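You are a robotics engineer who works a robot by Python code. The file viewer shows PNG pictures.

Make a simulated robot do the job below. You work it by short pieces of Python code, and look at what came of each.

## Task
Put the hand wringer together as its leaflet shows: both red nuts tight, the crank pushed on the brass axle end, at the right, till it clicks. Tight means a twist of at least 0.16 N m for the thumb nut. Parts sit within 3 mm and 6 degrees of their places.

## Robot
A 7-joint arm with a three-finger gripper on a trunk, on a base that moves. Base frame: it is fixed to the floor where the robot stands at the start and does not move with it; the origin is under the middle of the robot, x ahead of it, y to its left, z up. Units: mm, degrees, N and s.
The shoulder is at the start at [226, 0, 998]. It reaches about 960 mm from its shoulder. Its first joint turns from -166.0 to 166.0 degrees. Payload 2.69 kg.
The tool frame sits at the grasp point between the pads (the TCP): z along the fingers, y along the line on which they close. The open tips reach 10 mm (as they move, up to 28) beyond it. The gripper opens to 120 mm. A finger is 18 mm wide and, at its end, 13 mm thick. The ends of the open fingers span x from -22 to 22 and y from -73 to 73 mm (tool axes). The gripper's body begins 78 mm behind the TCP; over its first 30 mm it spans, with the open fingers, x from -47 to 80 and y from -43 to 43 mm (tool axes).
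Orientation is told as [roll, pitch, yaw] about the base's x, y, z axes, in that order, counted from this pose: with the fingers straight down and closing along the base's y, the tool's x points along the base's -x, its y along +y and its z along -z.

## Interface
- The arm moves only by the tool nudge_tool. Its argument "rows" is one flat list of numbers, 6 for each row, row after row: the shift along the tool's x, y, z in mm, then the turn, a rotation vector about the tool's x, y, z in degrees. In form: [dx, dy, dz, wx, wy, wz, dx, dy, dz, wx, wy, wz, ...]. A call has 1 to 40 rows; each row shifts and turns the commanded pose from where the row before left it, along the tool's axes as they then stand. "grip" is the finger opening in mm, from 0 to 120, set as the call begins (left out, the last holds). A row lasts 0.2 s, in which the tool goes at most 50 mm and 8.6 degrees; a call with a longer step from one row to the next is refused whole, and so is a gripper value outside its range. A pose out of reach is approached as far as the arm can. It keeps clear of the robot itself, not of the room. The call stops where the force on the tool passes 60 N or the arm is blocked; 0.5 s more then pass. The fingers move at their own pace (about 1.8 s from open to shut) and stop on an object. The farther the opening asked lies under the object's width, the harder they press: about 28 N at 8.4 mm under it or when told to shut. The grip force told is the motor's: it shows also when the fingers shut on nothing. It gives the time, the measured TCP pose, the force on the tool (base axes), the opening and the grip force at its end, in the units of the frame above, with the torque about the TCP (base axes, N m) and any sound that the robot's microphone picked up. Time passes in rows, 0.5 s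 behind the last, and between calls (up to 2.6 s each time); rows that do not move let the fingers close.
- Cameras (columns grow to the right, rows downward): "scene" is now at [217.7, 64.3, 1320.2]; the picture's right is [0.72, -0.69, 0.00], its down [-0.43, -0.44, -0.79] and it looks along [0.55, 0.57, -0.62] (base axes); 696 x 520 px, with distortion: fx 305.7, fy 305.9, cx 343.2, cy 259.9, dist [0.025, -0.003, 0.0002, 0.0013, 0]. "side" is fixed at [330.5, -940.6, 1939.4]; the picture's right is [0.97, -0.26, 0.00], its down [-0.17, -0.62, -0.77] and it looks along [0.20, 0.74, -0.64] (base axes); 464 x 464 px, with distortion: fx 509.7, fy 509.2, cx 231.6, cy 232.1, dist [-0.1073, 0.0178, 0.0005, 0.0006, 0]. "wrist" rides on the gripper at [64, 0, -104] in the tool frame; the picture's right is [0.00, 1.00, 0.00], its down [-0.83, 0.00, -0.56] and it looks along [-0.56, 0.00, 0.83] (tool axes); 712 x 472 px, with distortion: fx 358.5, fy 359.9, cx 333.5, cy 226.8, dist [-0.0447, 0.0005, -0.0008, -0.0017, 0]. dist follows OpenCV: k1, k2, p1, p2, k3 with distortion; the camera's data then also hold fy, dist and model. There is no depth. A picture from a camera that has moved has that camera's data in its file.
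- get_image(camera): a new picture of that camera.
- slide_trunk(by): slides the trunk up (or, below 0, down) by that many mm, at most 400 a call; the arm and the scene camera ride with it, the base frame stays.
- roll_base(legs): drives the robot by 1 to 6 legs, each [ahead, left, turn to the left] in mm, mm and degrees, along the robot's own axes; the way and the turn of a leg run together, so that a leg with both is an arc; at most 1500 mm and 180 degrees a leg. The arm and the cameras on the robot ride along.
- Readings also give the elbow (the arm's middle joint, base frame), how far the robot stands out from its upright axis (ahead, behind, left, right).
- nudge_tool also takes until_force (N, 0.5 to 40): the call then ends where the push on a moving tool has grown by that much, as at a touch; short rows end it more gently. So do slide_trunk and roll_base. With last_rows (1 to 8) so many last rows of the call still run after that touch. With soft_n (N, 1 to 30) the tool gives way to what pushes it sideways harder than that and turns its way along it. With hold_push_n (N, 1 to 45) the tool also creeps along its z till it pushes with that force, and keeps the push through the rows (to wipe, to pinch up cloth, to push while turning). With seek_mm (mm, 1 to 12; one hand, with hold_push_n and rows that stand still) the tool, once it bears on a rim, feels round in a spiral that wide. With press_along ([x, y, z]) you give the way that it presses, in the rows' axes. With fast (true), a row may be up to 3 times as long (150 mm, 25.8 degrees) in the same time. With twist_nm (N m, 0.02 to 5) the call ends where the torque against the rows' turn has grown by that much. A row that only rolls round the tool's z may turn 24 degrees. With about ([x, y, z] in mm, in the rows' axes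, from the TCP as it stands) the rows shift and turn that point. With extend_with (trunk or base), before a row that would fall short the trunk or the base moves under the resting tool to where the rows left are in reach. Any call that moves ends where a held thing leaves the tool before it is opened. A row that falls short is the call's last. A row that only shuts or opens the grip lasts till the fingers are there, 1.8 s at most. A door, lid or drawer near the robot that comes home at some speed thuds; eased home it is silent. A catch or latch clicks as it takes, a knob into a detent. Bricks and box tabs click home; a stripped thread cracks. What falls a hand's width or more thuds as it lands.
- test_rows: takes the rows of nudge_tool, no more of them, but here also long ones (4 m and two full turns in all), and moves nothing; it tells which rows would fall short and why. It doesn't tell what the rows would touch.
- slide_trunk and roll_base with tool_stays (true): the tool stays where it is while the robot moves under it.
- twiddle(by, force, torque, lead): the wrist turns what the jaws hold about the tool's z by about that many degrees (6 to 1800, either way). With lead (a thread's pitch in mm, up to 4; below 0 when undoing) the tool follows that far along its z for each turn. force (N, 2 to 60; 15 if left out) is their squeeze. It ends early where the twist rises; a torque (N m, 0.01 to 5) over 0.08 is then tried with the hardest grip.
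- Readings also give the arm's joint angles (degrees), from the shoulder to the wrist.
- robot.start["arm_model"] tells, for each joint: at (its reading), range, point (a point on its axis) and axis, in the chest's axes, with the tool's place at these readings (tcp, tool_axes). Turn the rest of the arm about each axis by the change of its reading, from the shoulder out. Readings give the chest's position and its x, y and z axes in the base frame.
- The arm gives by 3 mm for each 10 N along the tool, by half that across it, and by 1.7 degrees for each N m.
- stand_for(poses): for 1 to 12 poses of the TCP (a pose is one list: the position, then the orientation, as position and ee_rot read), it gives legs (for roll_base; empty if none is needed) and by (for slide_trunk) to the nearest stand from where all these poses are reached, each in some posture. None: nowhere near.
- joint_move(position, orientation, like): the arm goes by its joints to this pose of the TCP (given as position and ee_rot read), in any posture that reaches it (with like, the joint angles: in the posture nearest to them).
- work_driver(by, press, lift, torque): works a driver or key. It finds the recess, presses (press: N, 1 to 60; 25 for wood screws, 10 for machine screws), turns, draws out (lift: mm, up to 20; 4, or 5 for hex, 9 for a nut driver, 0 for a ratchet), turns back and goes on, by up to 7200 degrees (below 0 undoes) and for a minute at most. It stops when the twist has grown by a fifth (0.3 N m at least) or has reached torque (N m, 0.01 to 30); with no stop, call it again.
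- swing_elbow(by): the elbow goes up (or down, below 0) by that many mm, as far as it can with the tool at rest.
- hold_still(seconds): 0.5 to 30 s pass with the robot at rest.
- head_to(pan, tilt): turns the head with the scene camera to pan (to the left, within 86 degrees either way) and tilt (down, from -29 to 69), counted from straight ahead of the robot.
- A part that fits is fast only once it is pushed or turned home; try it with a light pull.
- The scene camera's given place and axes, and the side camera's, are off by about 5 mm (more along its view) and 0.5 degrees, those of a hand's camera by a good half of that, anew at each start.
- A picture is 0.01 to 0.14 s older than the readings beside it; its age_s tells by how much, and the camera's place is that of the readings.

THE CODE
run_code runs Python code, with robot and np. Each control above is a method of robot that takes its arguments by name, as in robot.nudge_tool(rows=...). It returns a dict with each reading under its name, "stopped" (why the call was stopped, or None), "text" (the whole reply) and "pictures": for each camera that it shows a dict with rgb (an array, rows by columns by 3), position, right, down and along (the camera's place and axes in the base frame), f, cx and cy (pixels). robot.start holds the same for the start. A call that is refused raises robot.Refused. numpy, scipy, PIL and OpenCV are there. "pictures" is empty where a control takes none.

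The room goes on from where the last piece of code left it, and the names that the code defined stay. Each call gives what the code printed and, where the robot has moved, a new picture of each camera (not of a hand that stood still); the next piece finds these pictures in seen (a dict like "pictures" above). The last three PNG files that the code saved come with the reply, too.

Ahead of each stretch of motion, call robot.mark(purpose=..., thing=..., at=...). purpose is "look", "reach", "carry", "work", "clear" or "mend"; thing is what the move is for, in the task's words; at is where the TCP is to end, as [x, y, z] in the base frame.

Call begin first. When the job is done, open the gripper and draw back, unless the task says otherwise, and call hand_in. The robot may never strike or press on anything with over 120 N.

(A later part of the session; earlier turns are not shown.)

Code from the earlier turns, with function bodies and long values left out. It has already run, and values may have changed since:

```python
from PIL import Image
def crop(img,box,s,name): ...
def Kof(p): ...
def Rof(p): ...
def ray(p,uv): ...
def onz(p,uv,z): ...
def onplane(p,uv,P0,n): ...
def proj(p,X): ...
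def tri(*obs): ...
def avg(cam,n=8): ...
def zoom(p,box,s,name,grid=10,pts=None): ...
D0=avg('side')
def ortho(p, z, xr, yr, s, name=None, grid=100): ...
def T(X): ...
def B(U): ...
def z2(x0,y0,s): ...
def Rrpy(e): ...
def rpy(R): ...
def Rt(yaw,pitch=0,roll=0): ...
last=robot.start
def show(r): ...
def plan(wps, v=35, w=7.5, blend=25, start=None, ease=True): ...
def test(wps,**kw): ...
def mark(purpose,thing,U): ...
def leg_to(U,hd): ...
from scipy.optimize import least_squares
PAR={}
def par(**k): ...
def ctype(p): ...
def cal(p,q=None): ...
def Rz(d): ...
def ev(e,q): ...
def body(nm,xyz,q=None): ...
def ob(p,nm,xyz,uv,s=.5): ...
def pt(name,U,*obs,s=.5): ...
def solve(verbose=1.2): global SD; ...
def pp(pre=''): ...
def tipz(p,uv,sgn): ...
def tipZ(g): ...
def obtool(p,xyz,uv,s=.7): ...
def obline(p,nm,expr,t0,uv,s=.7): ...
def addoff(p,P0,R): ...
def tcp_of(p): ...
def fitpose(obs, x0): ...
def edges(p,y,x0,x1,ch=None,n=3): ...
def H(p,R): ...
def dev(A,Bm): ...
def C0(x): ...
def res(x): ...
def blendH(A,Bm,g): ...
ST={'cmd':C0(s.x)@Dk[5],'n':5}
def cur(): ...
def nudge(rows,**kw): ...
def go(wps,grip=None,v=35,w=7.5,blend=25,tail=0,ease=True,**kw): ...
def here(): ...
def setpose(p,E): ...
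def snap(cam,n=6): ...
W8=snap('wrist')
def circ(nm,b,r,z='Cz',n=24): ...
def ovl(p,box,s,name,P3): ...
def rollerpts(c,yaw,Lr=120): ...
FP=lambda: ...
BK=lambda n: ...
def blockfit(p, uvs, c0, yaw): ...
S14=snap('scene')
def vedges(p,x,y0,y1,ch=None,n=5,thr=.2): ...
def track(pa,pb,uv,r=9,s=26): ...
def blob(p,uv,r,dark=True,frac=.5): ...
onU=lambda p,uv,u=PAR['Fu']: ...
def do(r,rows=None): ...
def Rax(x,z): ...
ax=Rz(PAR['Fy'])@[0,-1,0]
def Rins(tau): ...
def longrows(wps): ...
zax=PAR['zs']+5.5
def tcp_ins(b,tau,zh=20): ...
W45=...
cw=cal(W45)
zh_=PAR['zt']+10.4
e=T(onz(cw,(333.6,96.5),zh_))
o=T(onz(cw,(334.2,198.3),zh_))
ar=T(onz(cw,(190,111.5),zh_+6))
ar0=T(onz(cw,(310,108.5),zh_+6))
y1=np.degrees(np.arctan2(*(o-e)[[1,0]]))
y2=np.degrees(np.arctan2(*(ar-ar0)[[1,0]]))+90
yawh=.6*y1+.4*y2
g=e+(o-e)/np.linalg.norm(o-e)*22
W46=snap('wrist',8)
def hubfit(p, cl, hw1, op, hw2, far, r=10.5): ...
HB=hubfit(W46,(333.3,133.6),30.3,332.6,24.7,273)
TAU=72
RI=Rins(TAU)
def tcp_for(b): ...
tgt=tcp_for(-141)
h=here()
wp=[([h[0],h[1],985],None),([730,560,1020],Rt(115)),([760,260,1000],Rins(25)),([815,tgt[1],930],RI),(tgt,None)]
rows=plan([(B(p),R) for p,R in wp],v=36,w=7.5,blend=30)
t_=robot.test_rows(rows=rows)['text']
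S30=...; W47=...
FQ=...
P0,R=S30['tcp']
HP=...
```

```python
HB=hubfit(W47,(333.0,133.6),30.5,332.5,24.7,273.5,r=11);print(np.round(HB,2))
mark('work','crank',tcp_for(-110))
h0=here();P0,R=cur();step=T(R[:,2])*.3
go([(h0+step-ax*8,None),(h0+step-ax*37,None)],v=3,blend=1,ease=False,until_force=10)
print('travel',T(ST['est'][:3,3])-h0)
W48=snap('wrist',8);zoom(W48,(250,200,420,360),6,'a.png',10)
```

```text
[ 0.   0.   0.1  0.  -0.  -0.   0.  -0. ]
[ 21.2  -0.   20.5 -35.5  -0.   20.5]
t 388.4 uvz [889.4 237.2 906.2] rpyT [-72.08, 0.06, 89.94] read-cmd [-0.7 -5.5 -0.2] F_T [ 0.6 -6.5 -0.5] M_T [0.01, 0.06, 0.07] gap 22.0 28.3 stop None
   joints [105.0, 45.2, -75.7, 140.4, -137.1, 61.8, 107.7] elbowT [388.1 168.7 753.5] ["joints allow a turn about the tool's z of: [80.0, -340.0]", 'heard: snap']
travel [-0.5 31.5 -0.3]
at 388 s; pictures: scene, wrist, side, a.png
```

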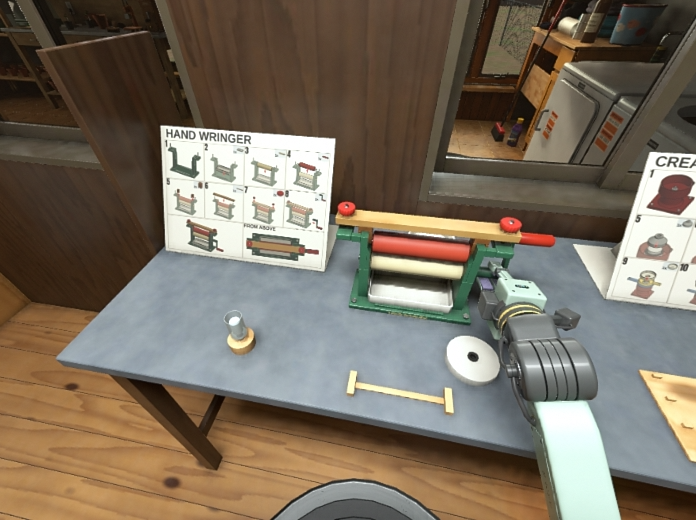

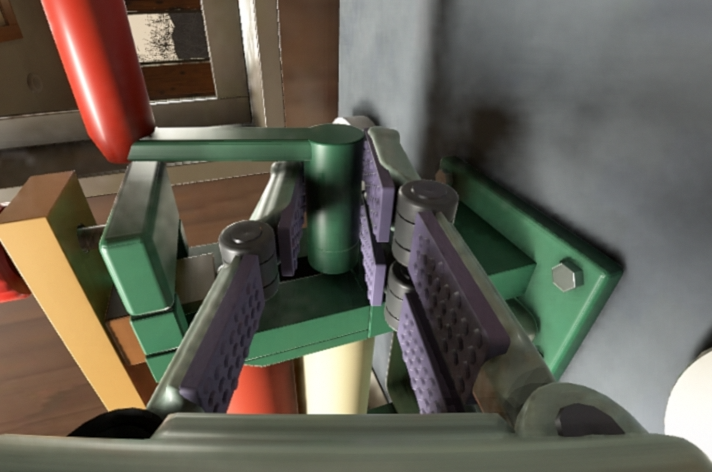

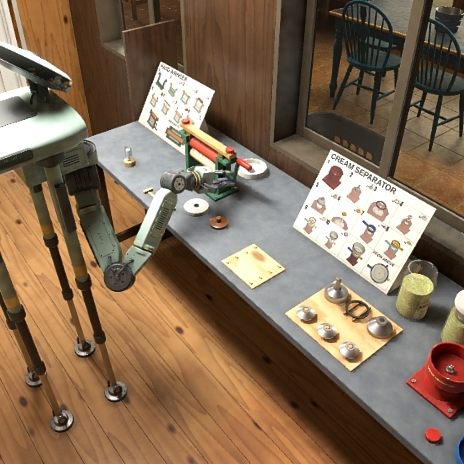

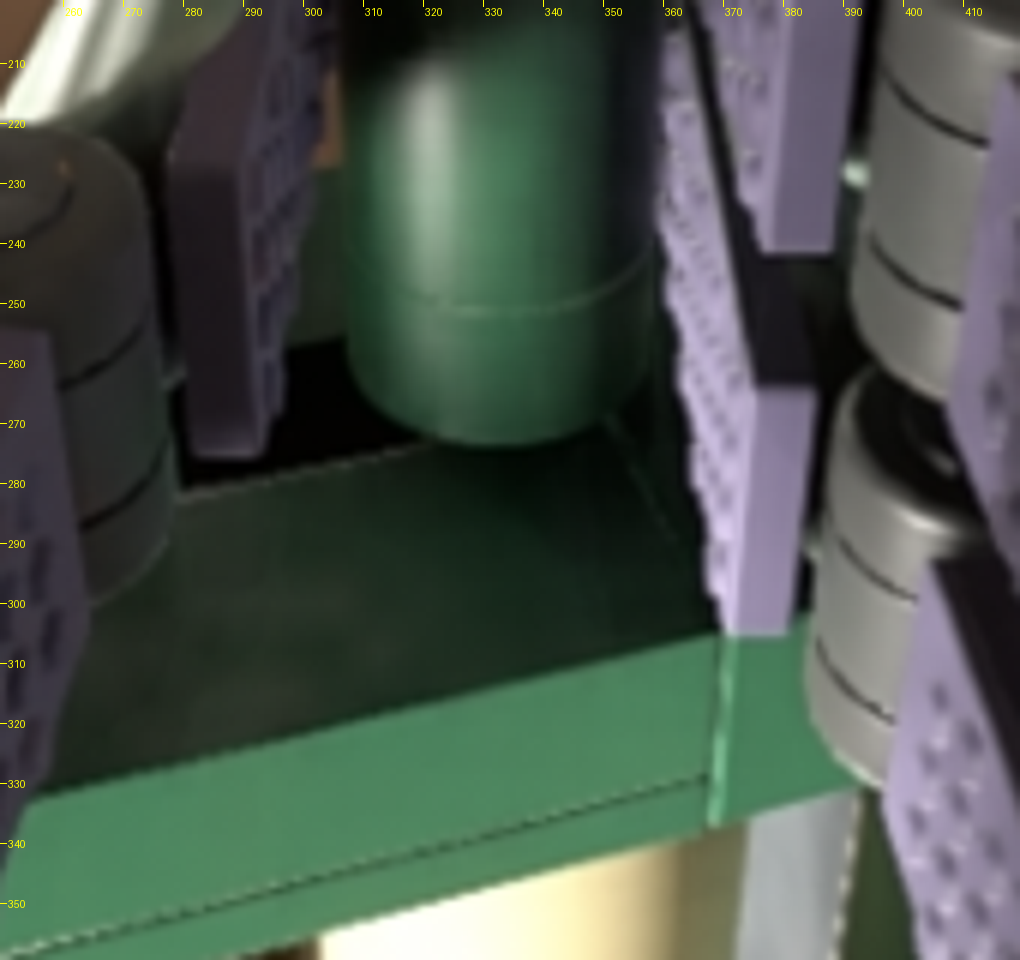

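```python
mark('work','crank',T(ST['est'][:3,3]))
vSeat=T(ST['est'][:3,3])[1]
nudge([4.3,0,0,0,0,0]*2+[0]*6*3)
print('moved back by',vSeat-T(np.array(last['position']))[1])
W49=snap('wrist',8)
for p in (W48,W49): print(vedges(p,333,265,285,(0,1,0)),vedges(p,333,305,325,(0,1,0)))
```

```text
t 389.4 uvz [889.8 235.6 906.4] rpyT [-72.25, -0.03, 90.2] read-cmd [-0.3  1.5  0. ] F_T [ 0.8  6.7 -0.9] M_T [-0.04, 0.06, -0.07] gap 22.0 28.2 stop None
   joints [105.4, 46.0, -75.8, 140.1, -136.1, 61.0, 107.7] elbowT [387.2 166.1 758.4] ['mean force: [-2.26, 5.73, -0.9]', "joints allow a turn about the tool's z of: [80.0, -340.0]"]
moved back by -0.01747877498050343
[(273.7, -34)] [(313.8, 32)]
[(273.6, -33)] [(313.7, 32)]
at 389 s; pictures: scene, wrist, side
```

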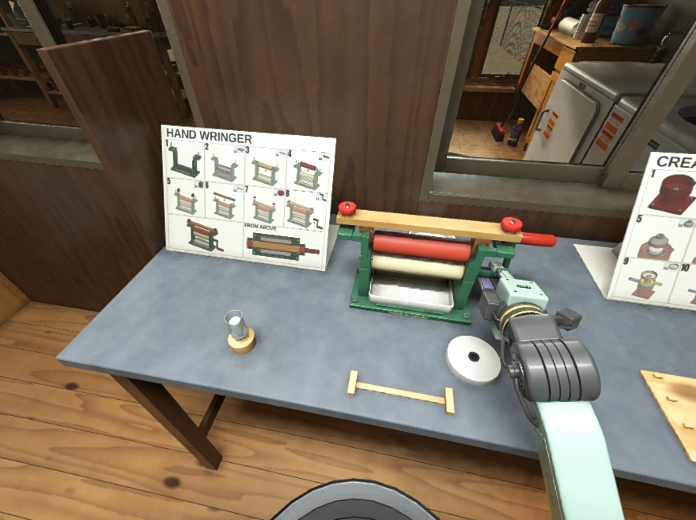

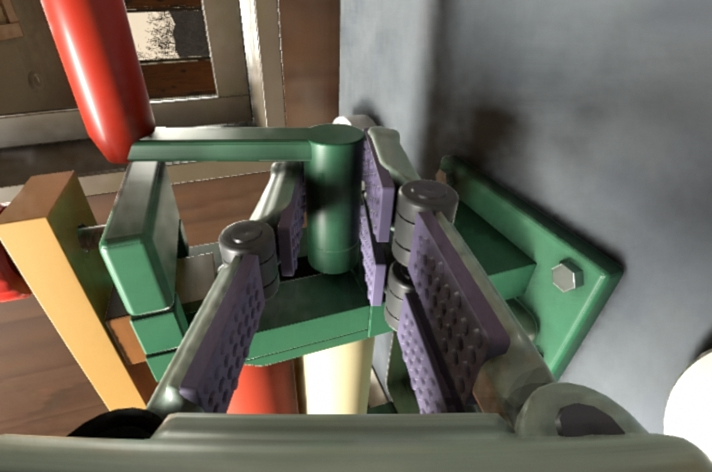

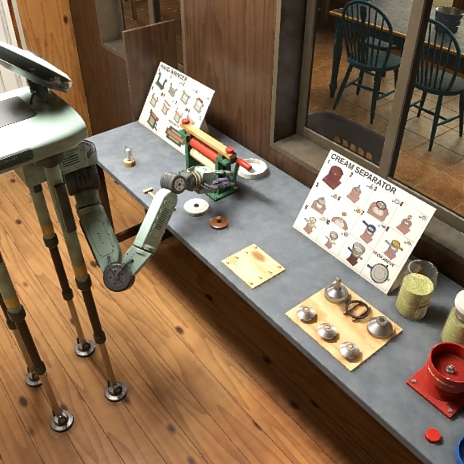

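```python
P0,R=cur();h=T(P0);zt_ax=T(R[:,2]);h1=np.array([h[0],vSeat,h[2]])
wp=[(h1-zt_ax*45,None),([795,180,950],Rins(68)),([755,120,990],Rins(58))]
first=list(R.T@B(h1-h))+[0,0,0]+[0]*6
rows=first+plan([(B(p),Q) for p,Q in wp],v=30,blend=12,start=(B(h1),R))
t_=robot.test_rows(rows=[float(x) for x in rows])['text'];print(t_)
if t_.startswith('every'):
    mark('clear','crank',wp[-1][0])
    nudge(rows,grip=38)
    S31=snap('scene',10);W50=snap('wrist',6);D5=snap('side',8)
    zoom(S31,(320,185,580,335),5,'a.png',10)
```

```text
every row is in reach
t 392.2 uvz [754.1 119.  990.2] rpyT [-58.12, -0.09, 90.13] read-cmd [-1.1 -1.3  0.3] F_T [ 0.2 -1.1  0.4] M_T [0.01, -0.02, -0.03] gap 37.9 0.0 stop None
   joints [118.6, 64.6, -53.6, 131.9, -92.6, 75.3, 95.0] elbowT [290.6 122.5 864.1] ["joints allow a turn about the tool's z of: [80.0, -120.0]"]
at 392 s; pictures: scene, wrist, side, a.png
```

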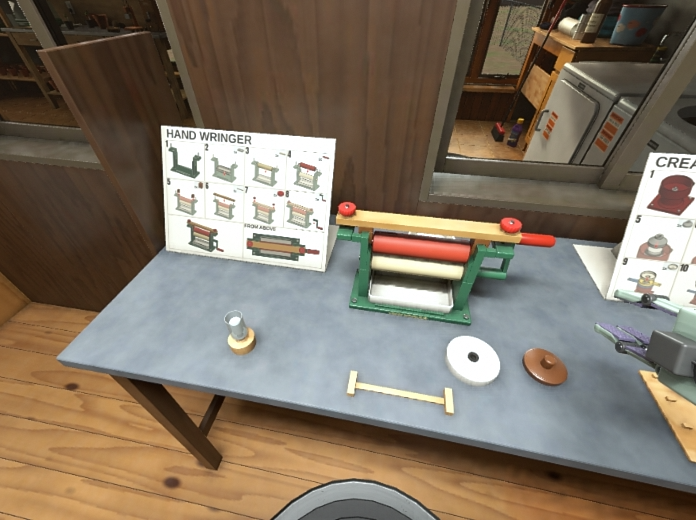

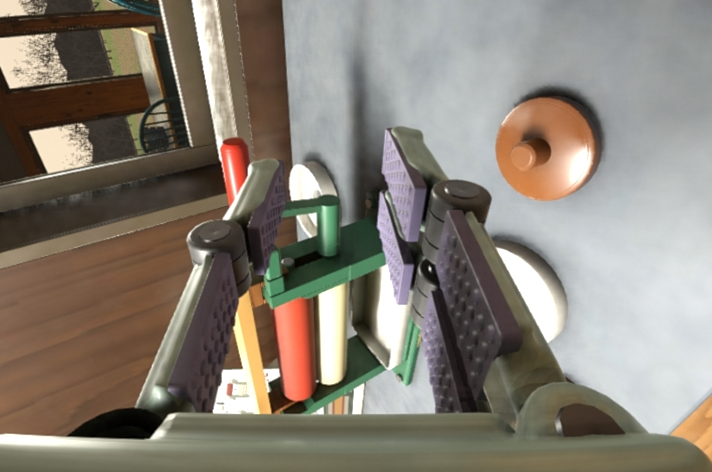

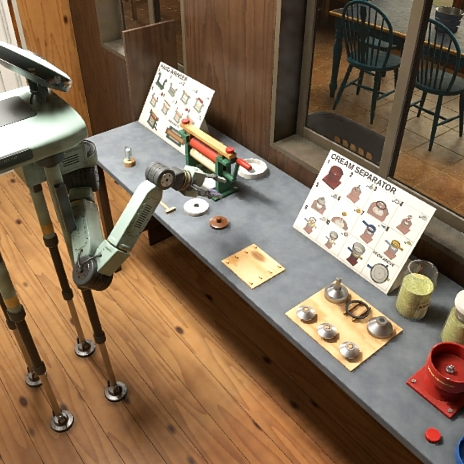

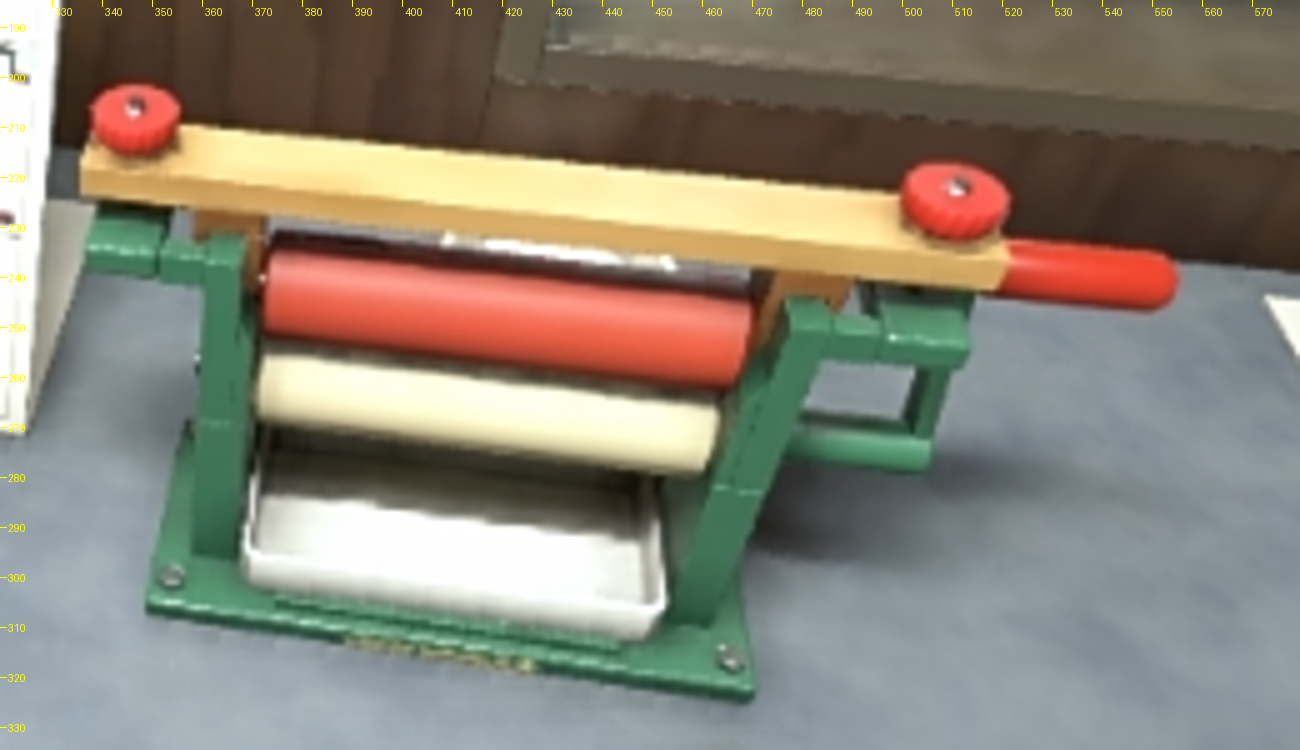

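```python
Ta,Tb=PAR['Ta'],PAR['Tb'];zr=PAR['z1']+22.3
P3=[body('F',(a_*Ta,b_*Tb,zr)) for a_ in(1,-1) for b_ in(1,-1)]
for z in (zax,zax+44): P3+=[body('F',(22*np.cos(t),b_,z+22*np.sin(t))) for b_ in(86,-86) for t in np.linspace(1.2,4.2,9)]
P3+=[body('F',(-16,b_,z)) for b_ in(158.4,-158.4) for z in(989.5,1003)]+[body('F',x) for x in ['-As,Bsc,z1+2','-As,-Bsc,z1+2','0,Bs,z3','0,-Bs,z3']]
ovl(S31,(325,190,565,330),5.5,'a.png',P3)
cw=cal(W8);k=z2(200,0,3)
for uv in (k(254,467),k(537,469)): print('tray corner in frame axes',Rz(-PAR['Fy'])@(T(onz(cw,uv,zr))-[PAR['Fu'],PAR['Fv'],0]))
Image.fromarray(np.hstack([D0['rgb'],D5['rgb']])).resize((1392,696),Image.BICUBIC).save('b.png')
Image.fromarray(np.vstack([S14['rgb'][200:440,100:640],S31['rgb'][200:440,100:640]])).resize((1080,960),Image.BICUBIC).save('c.png')
```

```text
tray corner in frame axes [-45.6 -85.5 836.9]
tray corner in frame axes [ 44.7 -85.  836.9]
at 392 s; pictures: a.png, b.png, c.png
```

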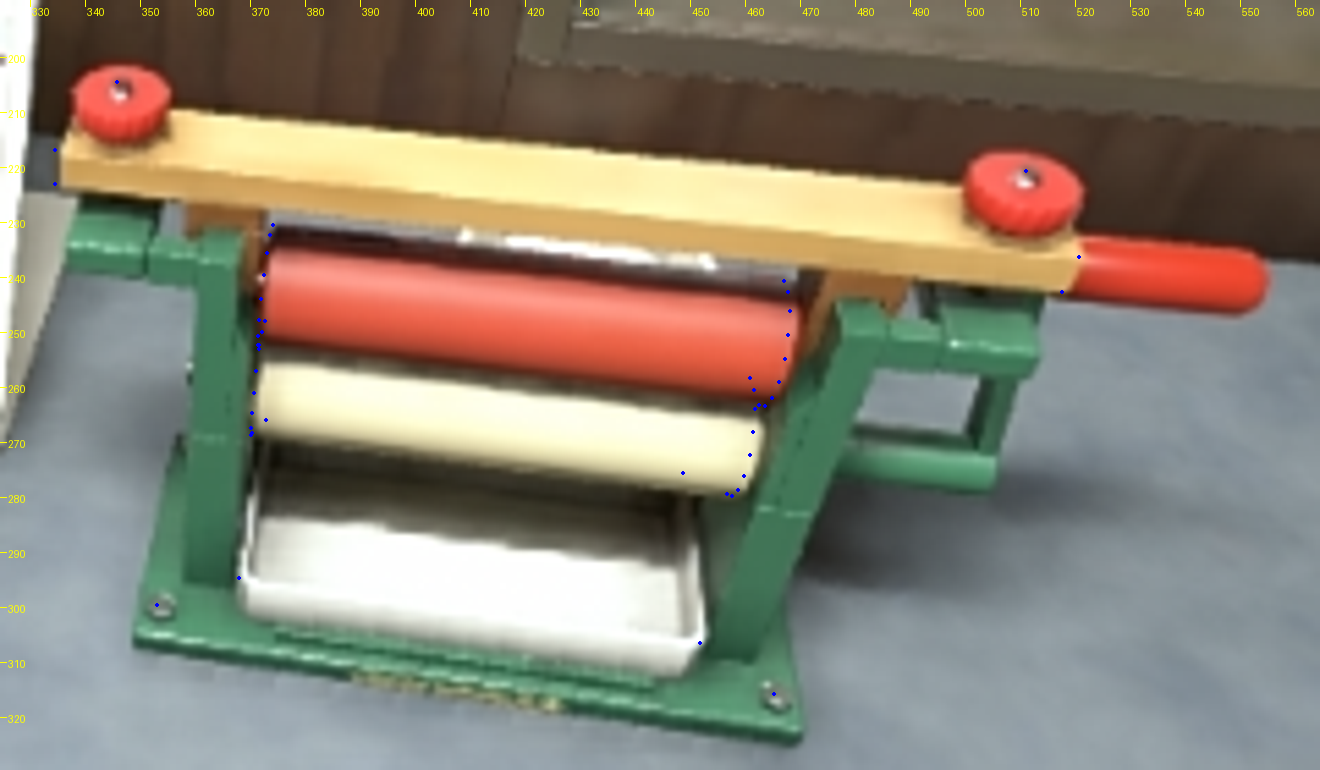

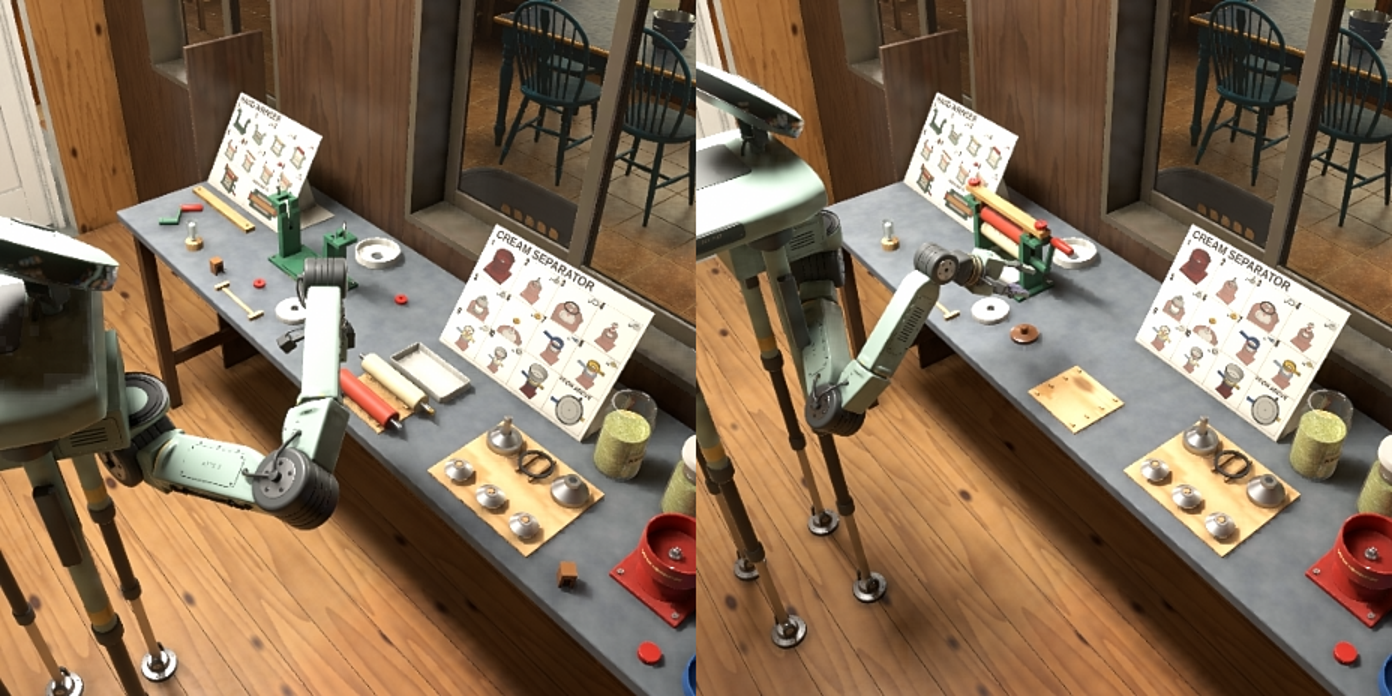

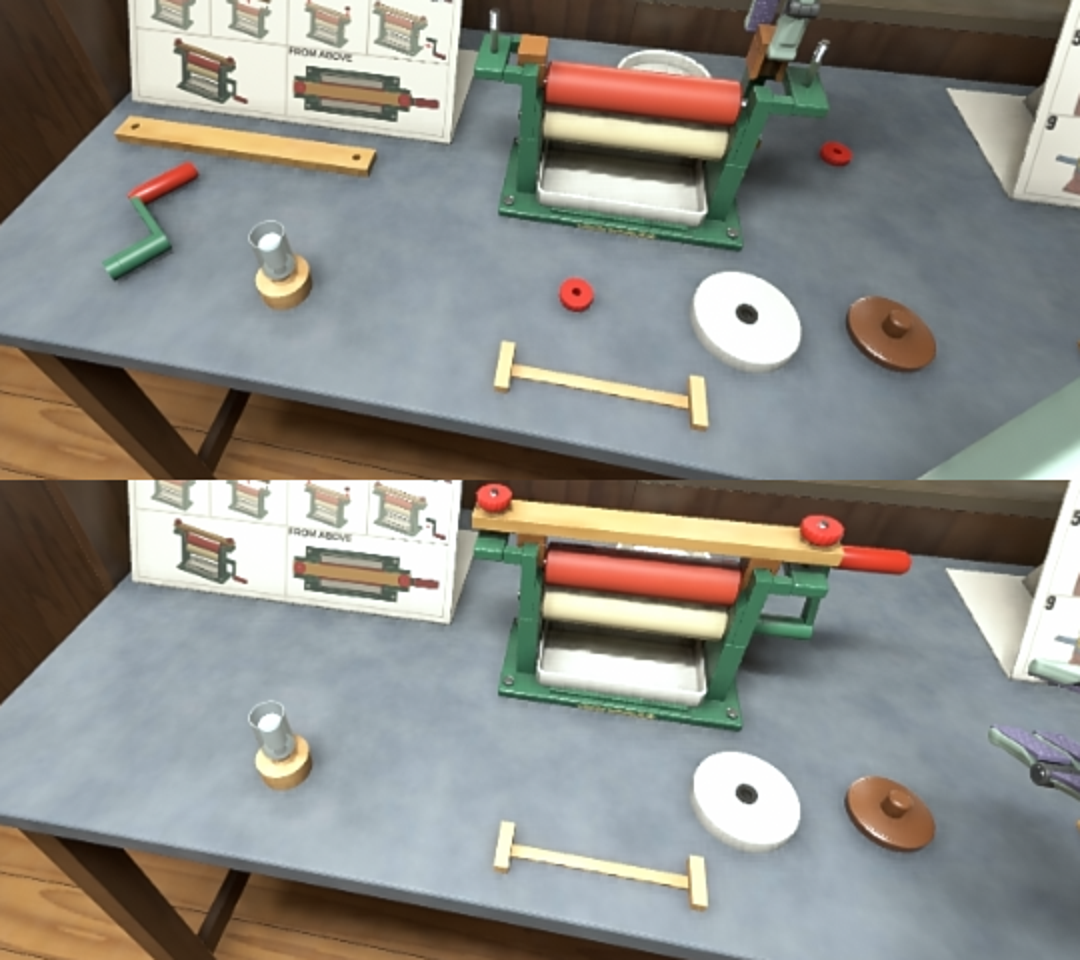

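Request:
hand_in()

```text
Handed in.
```

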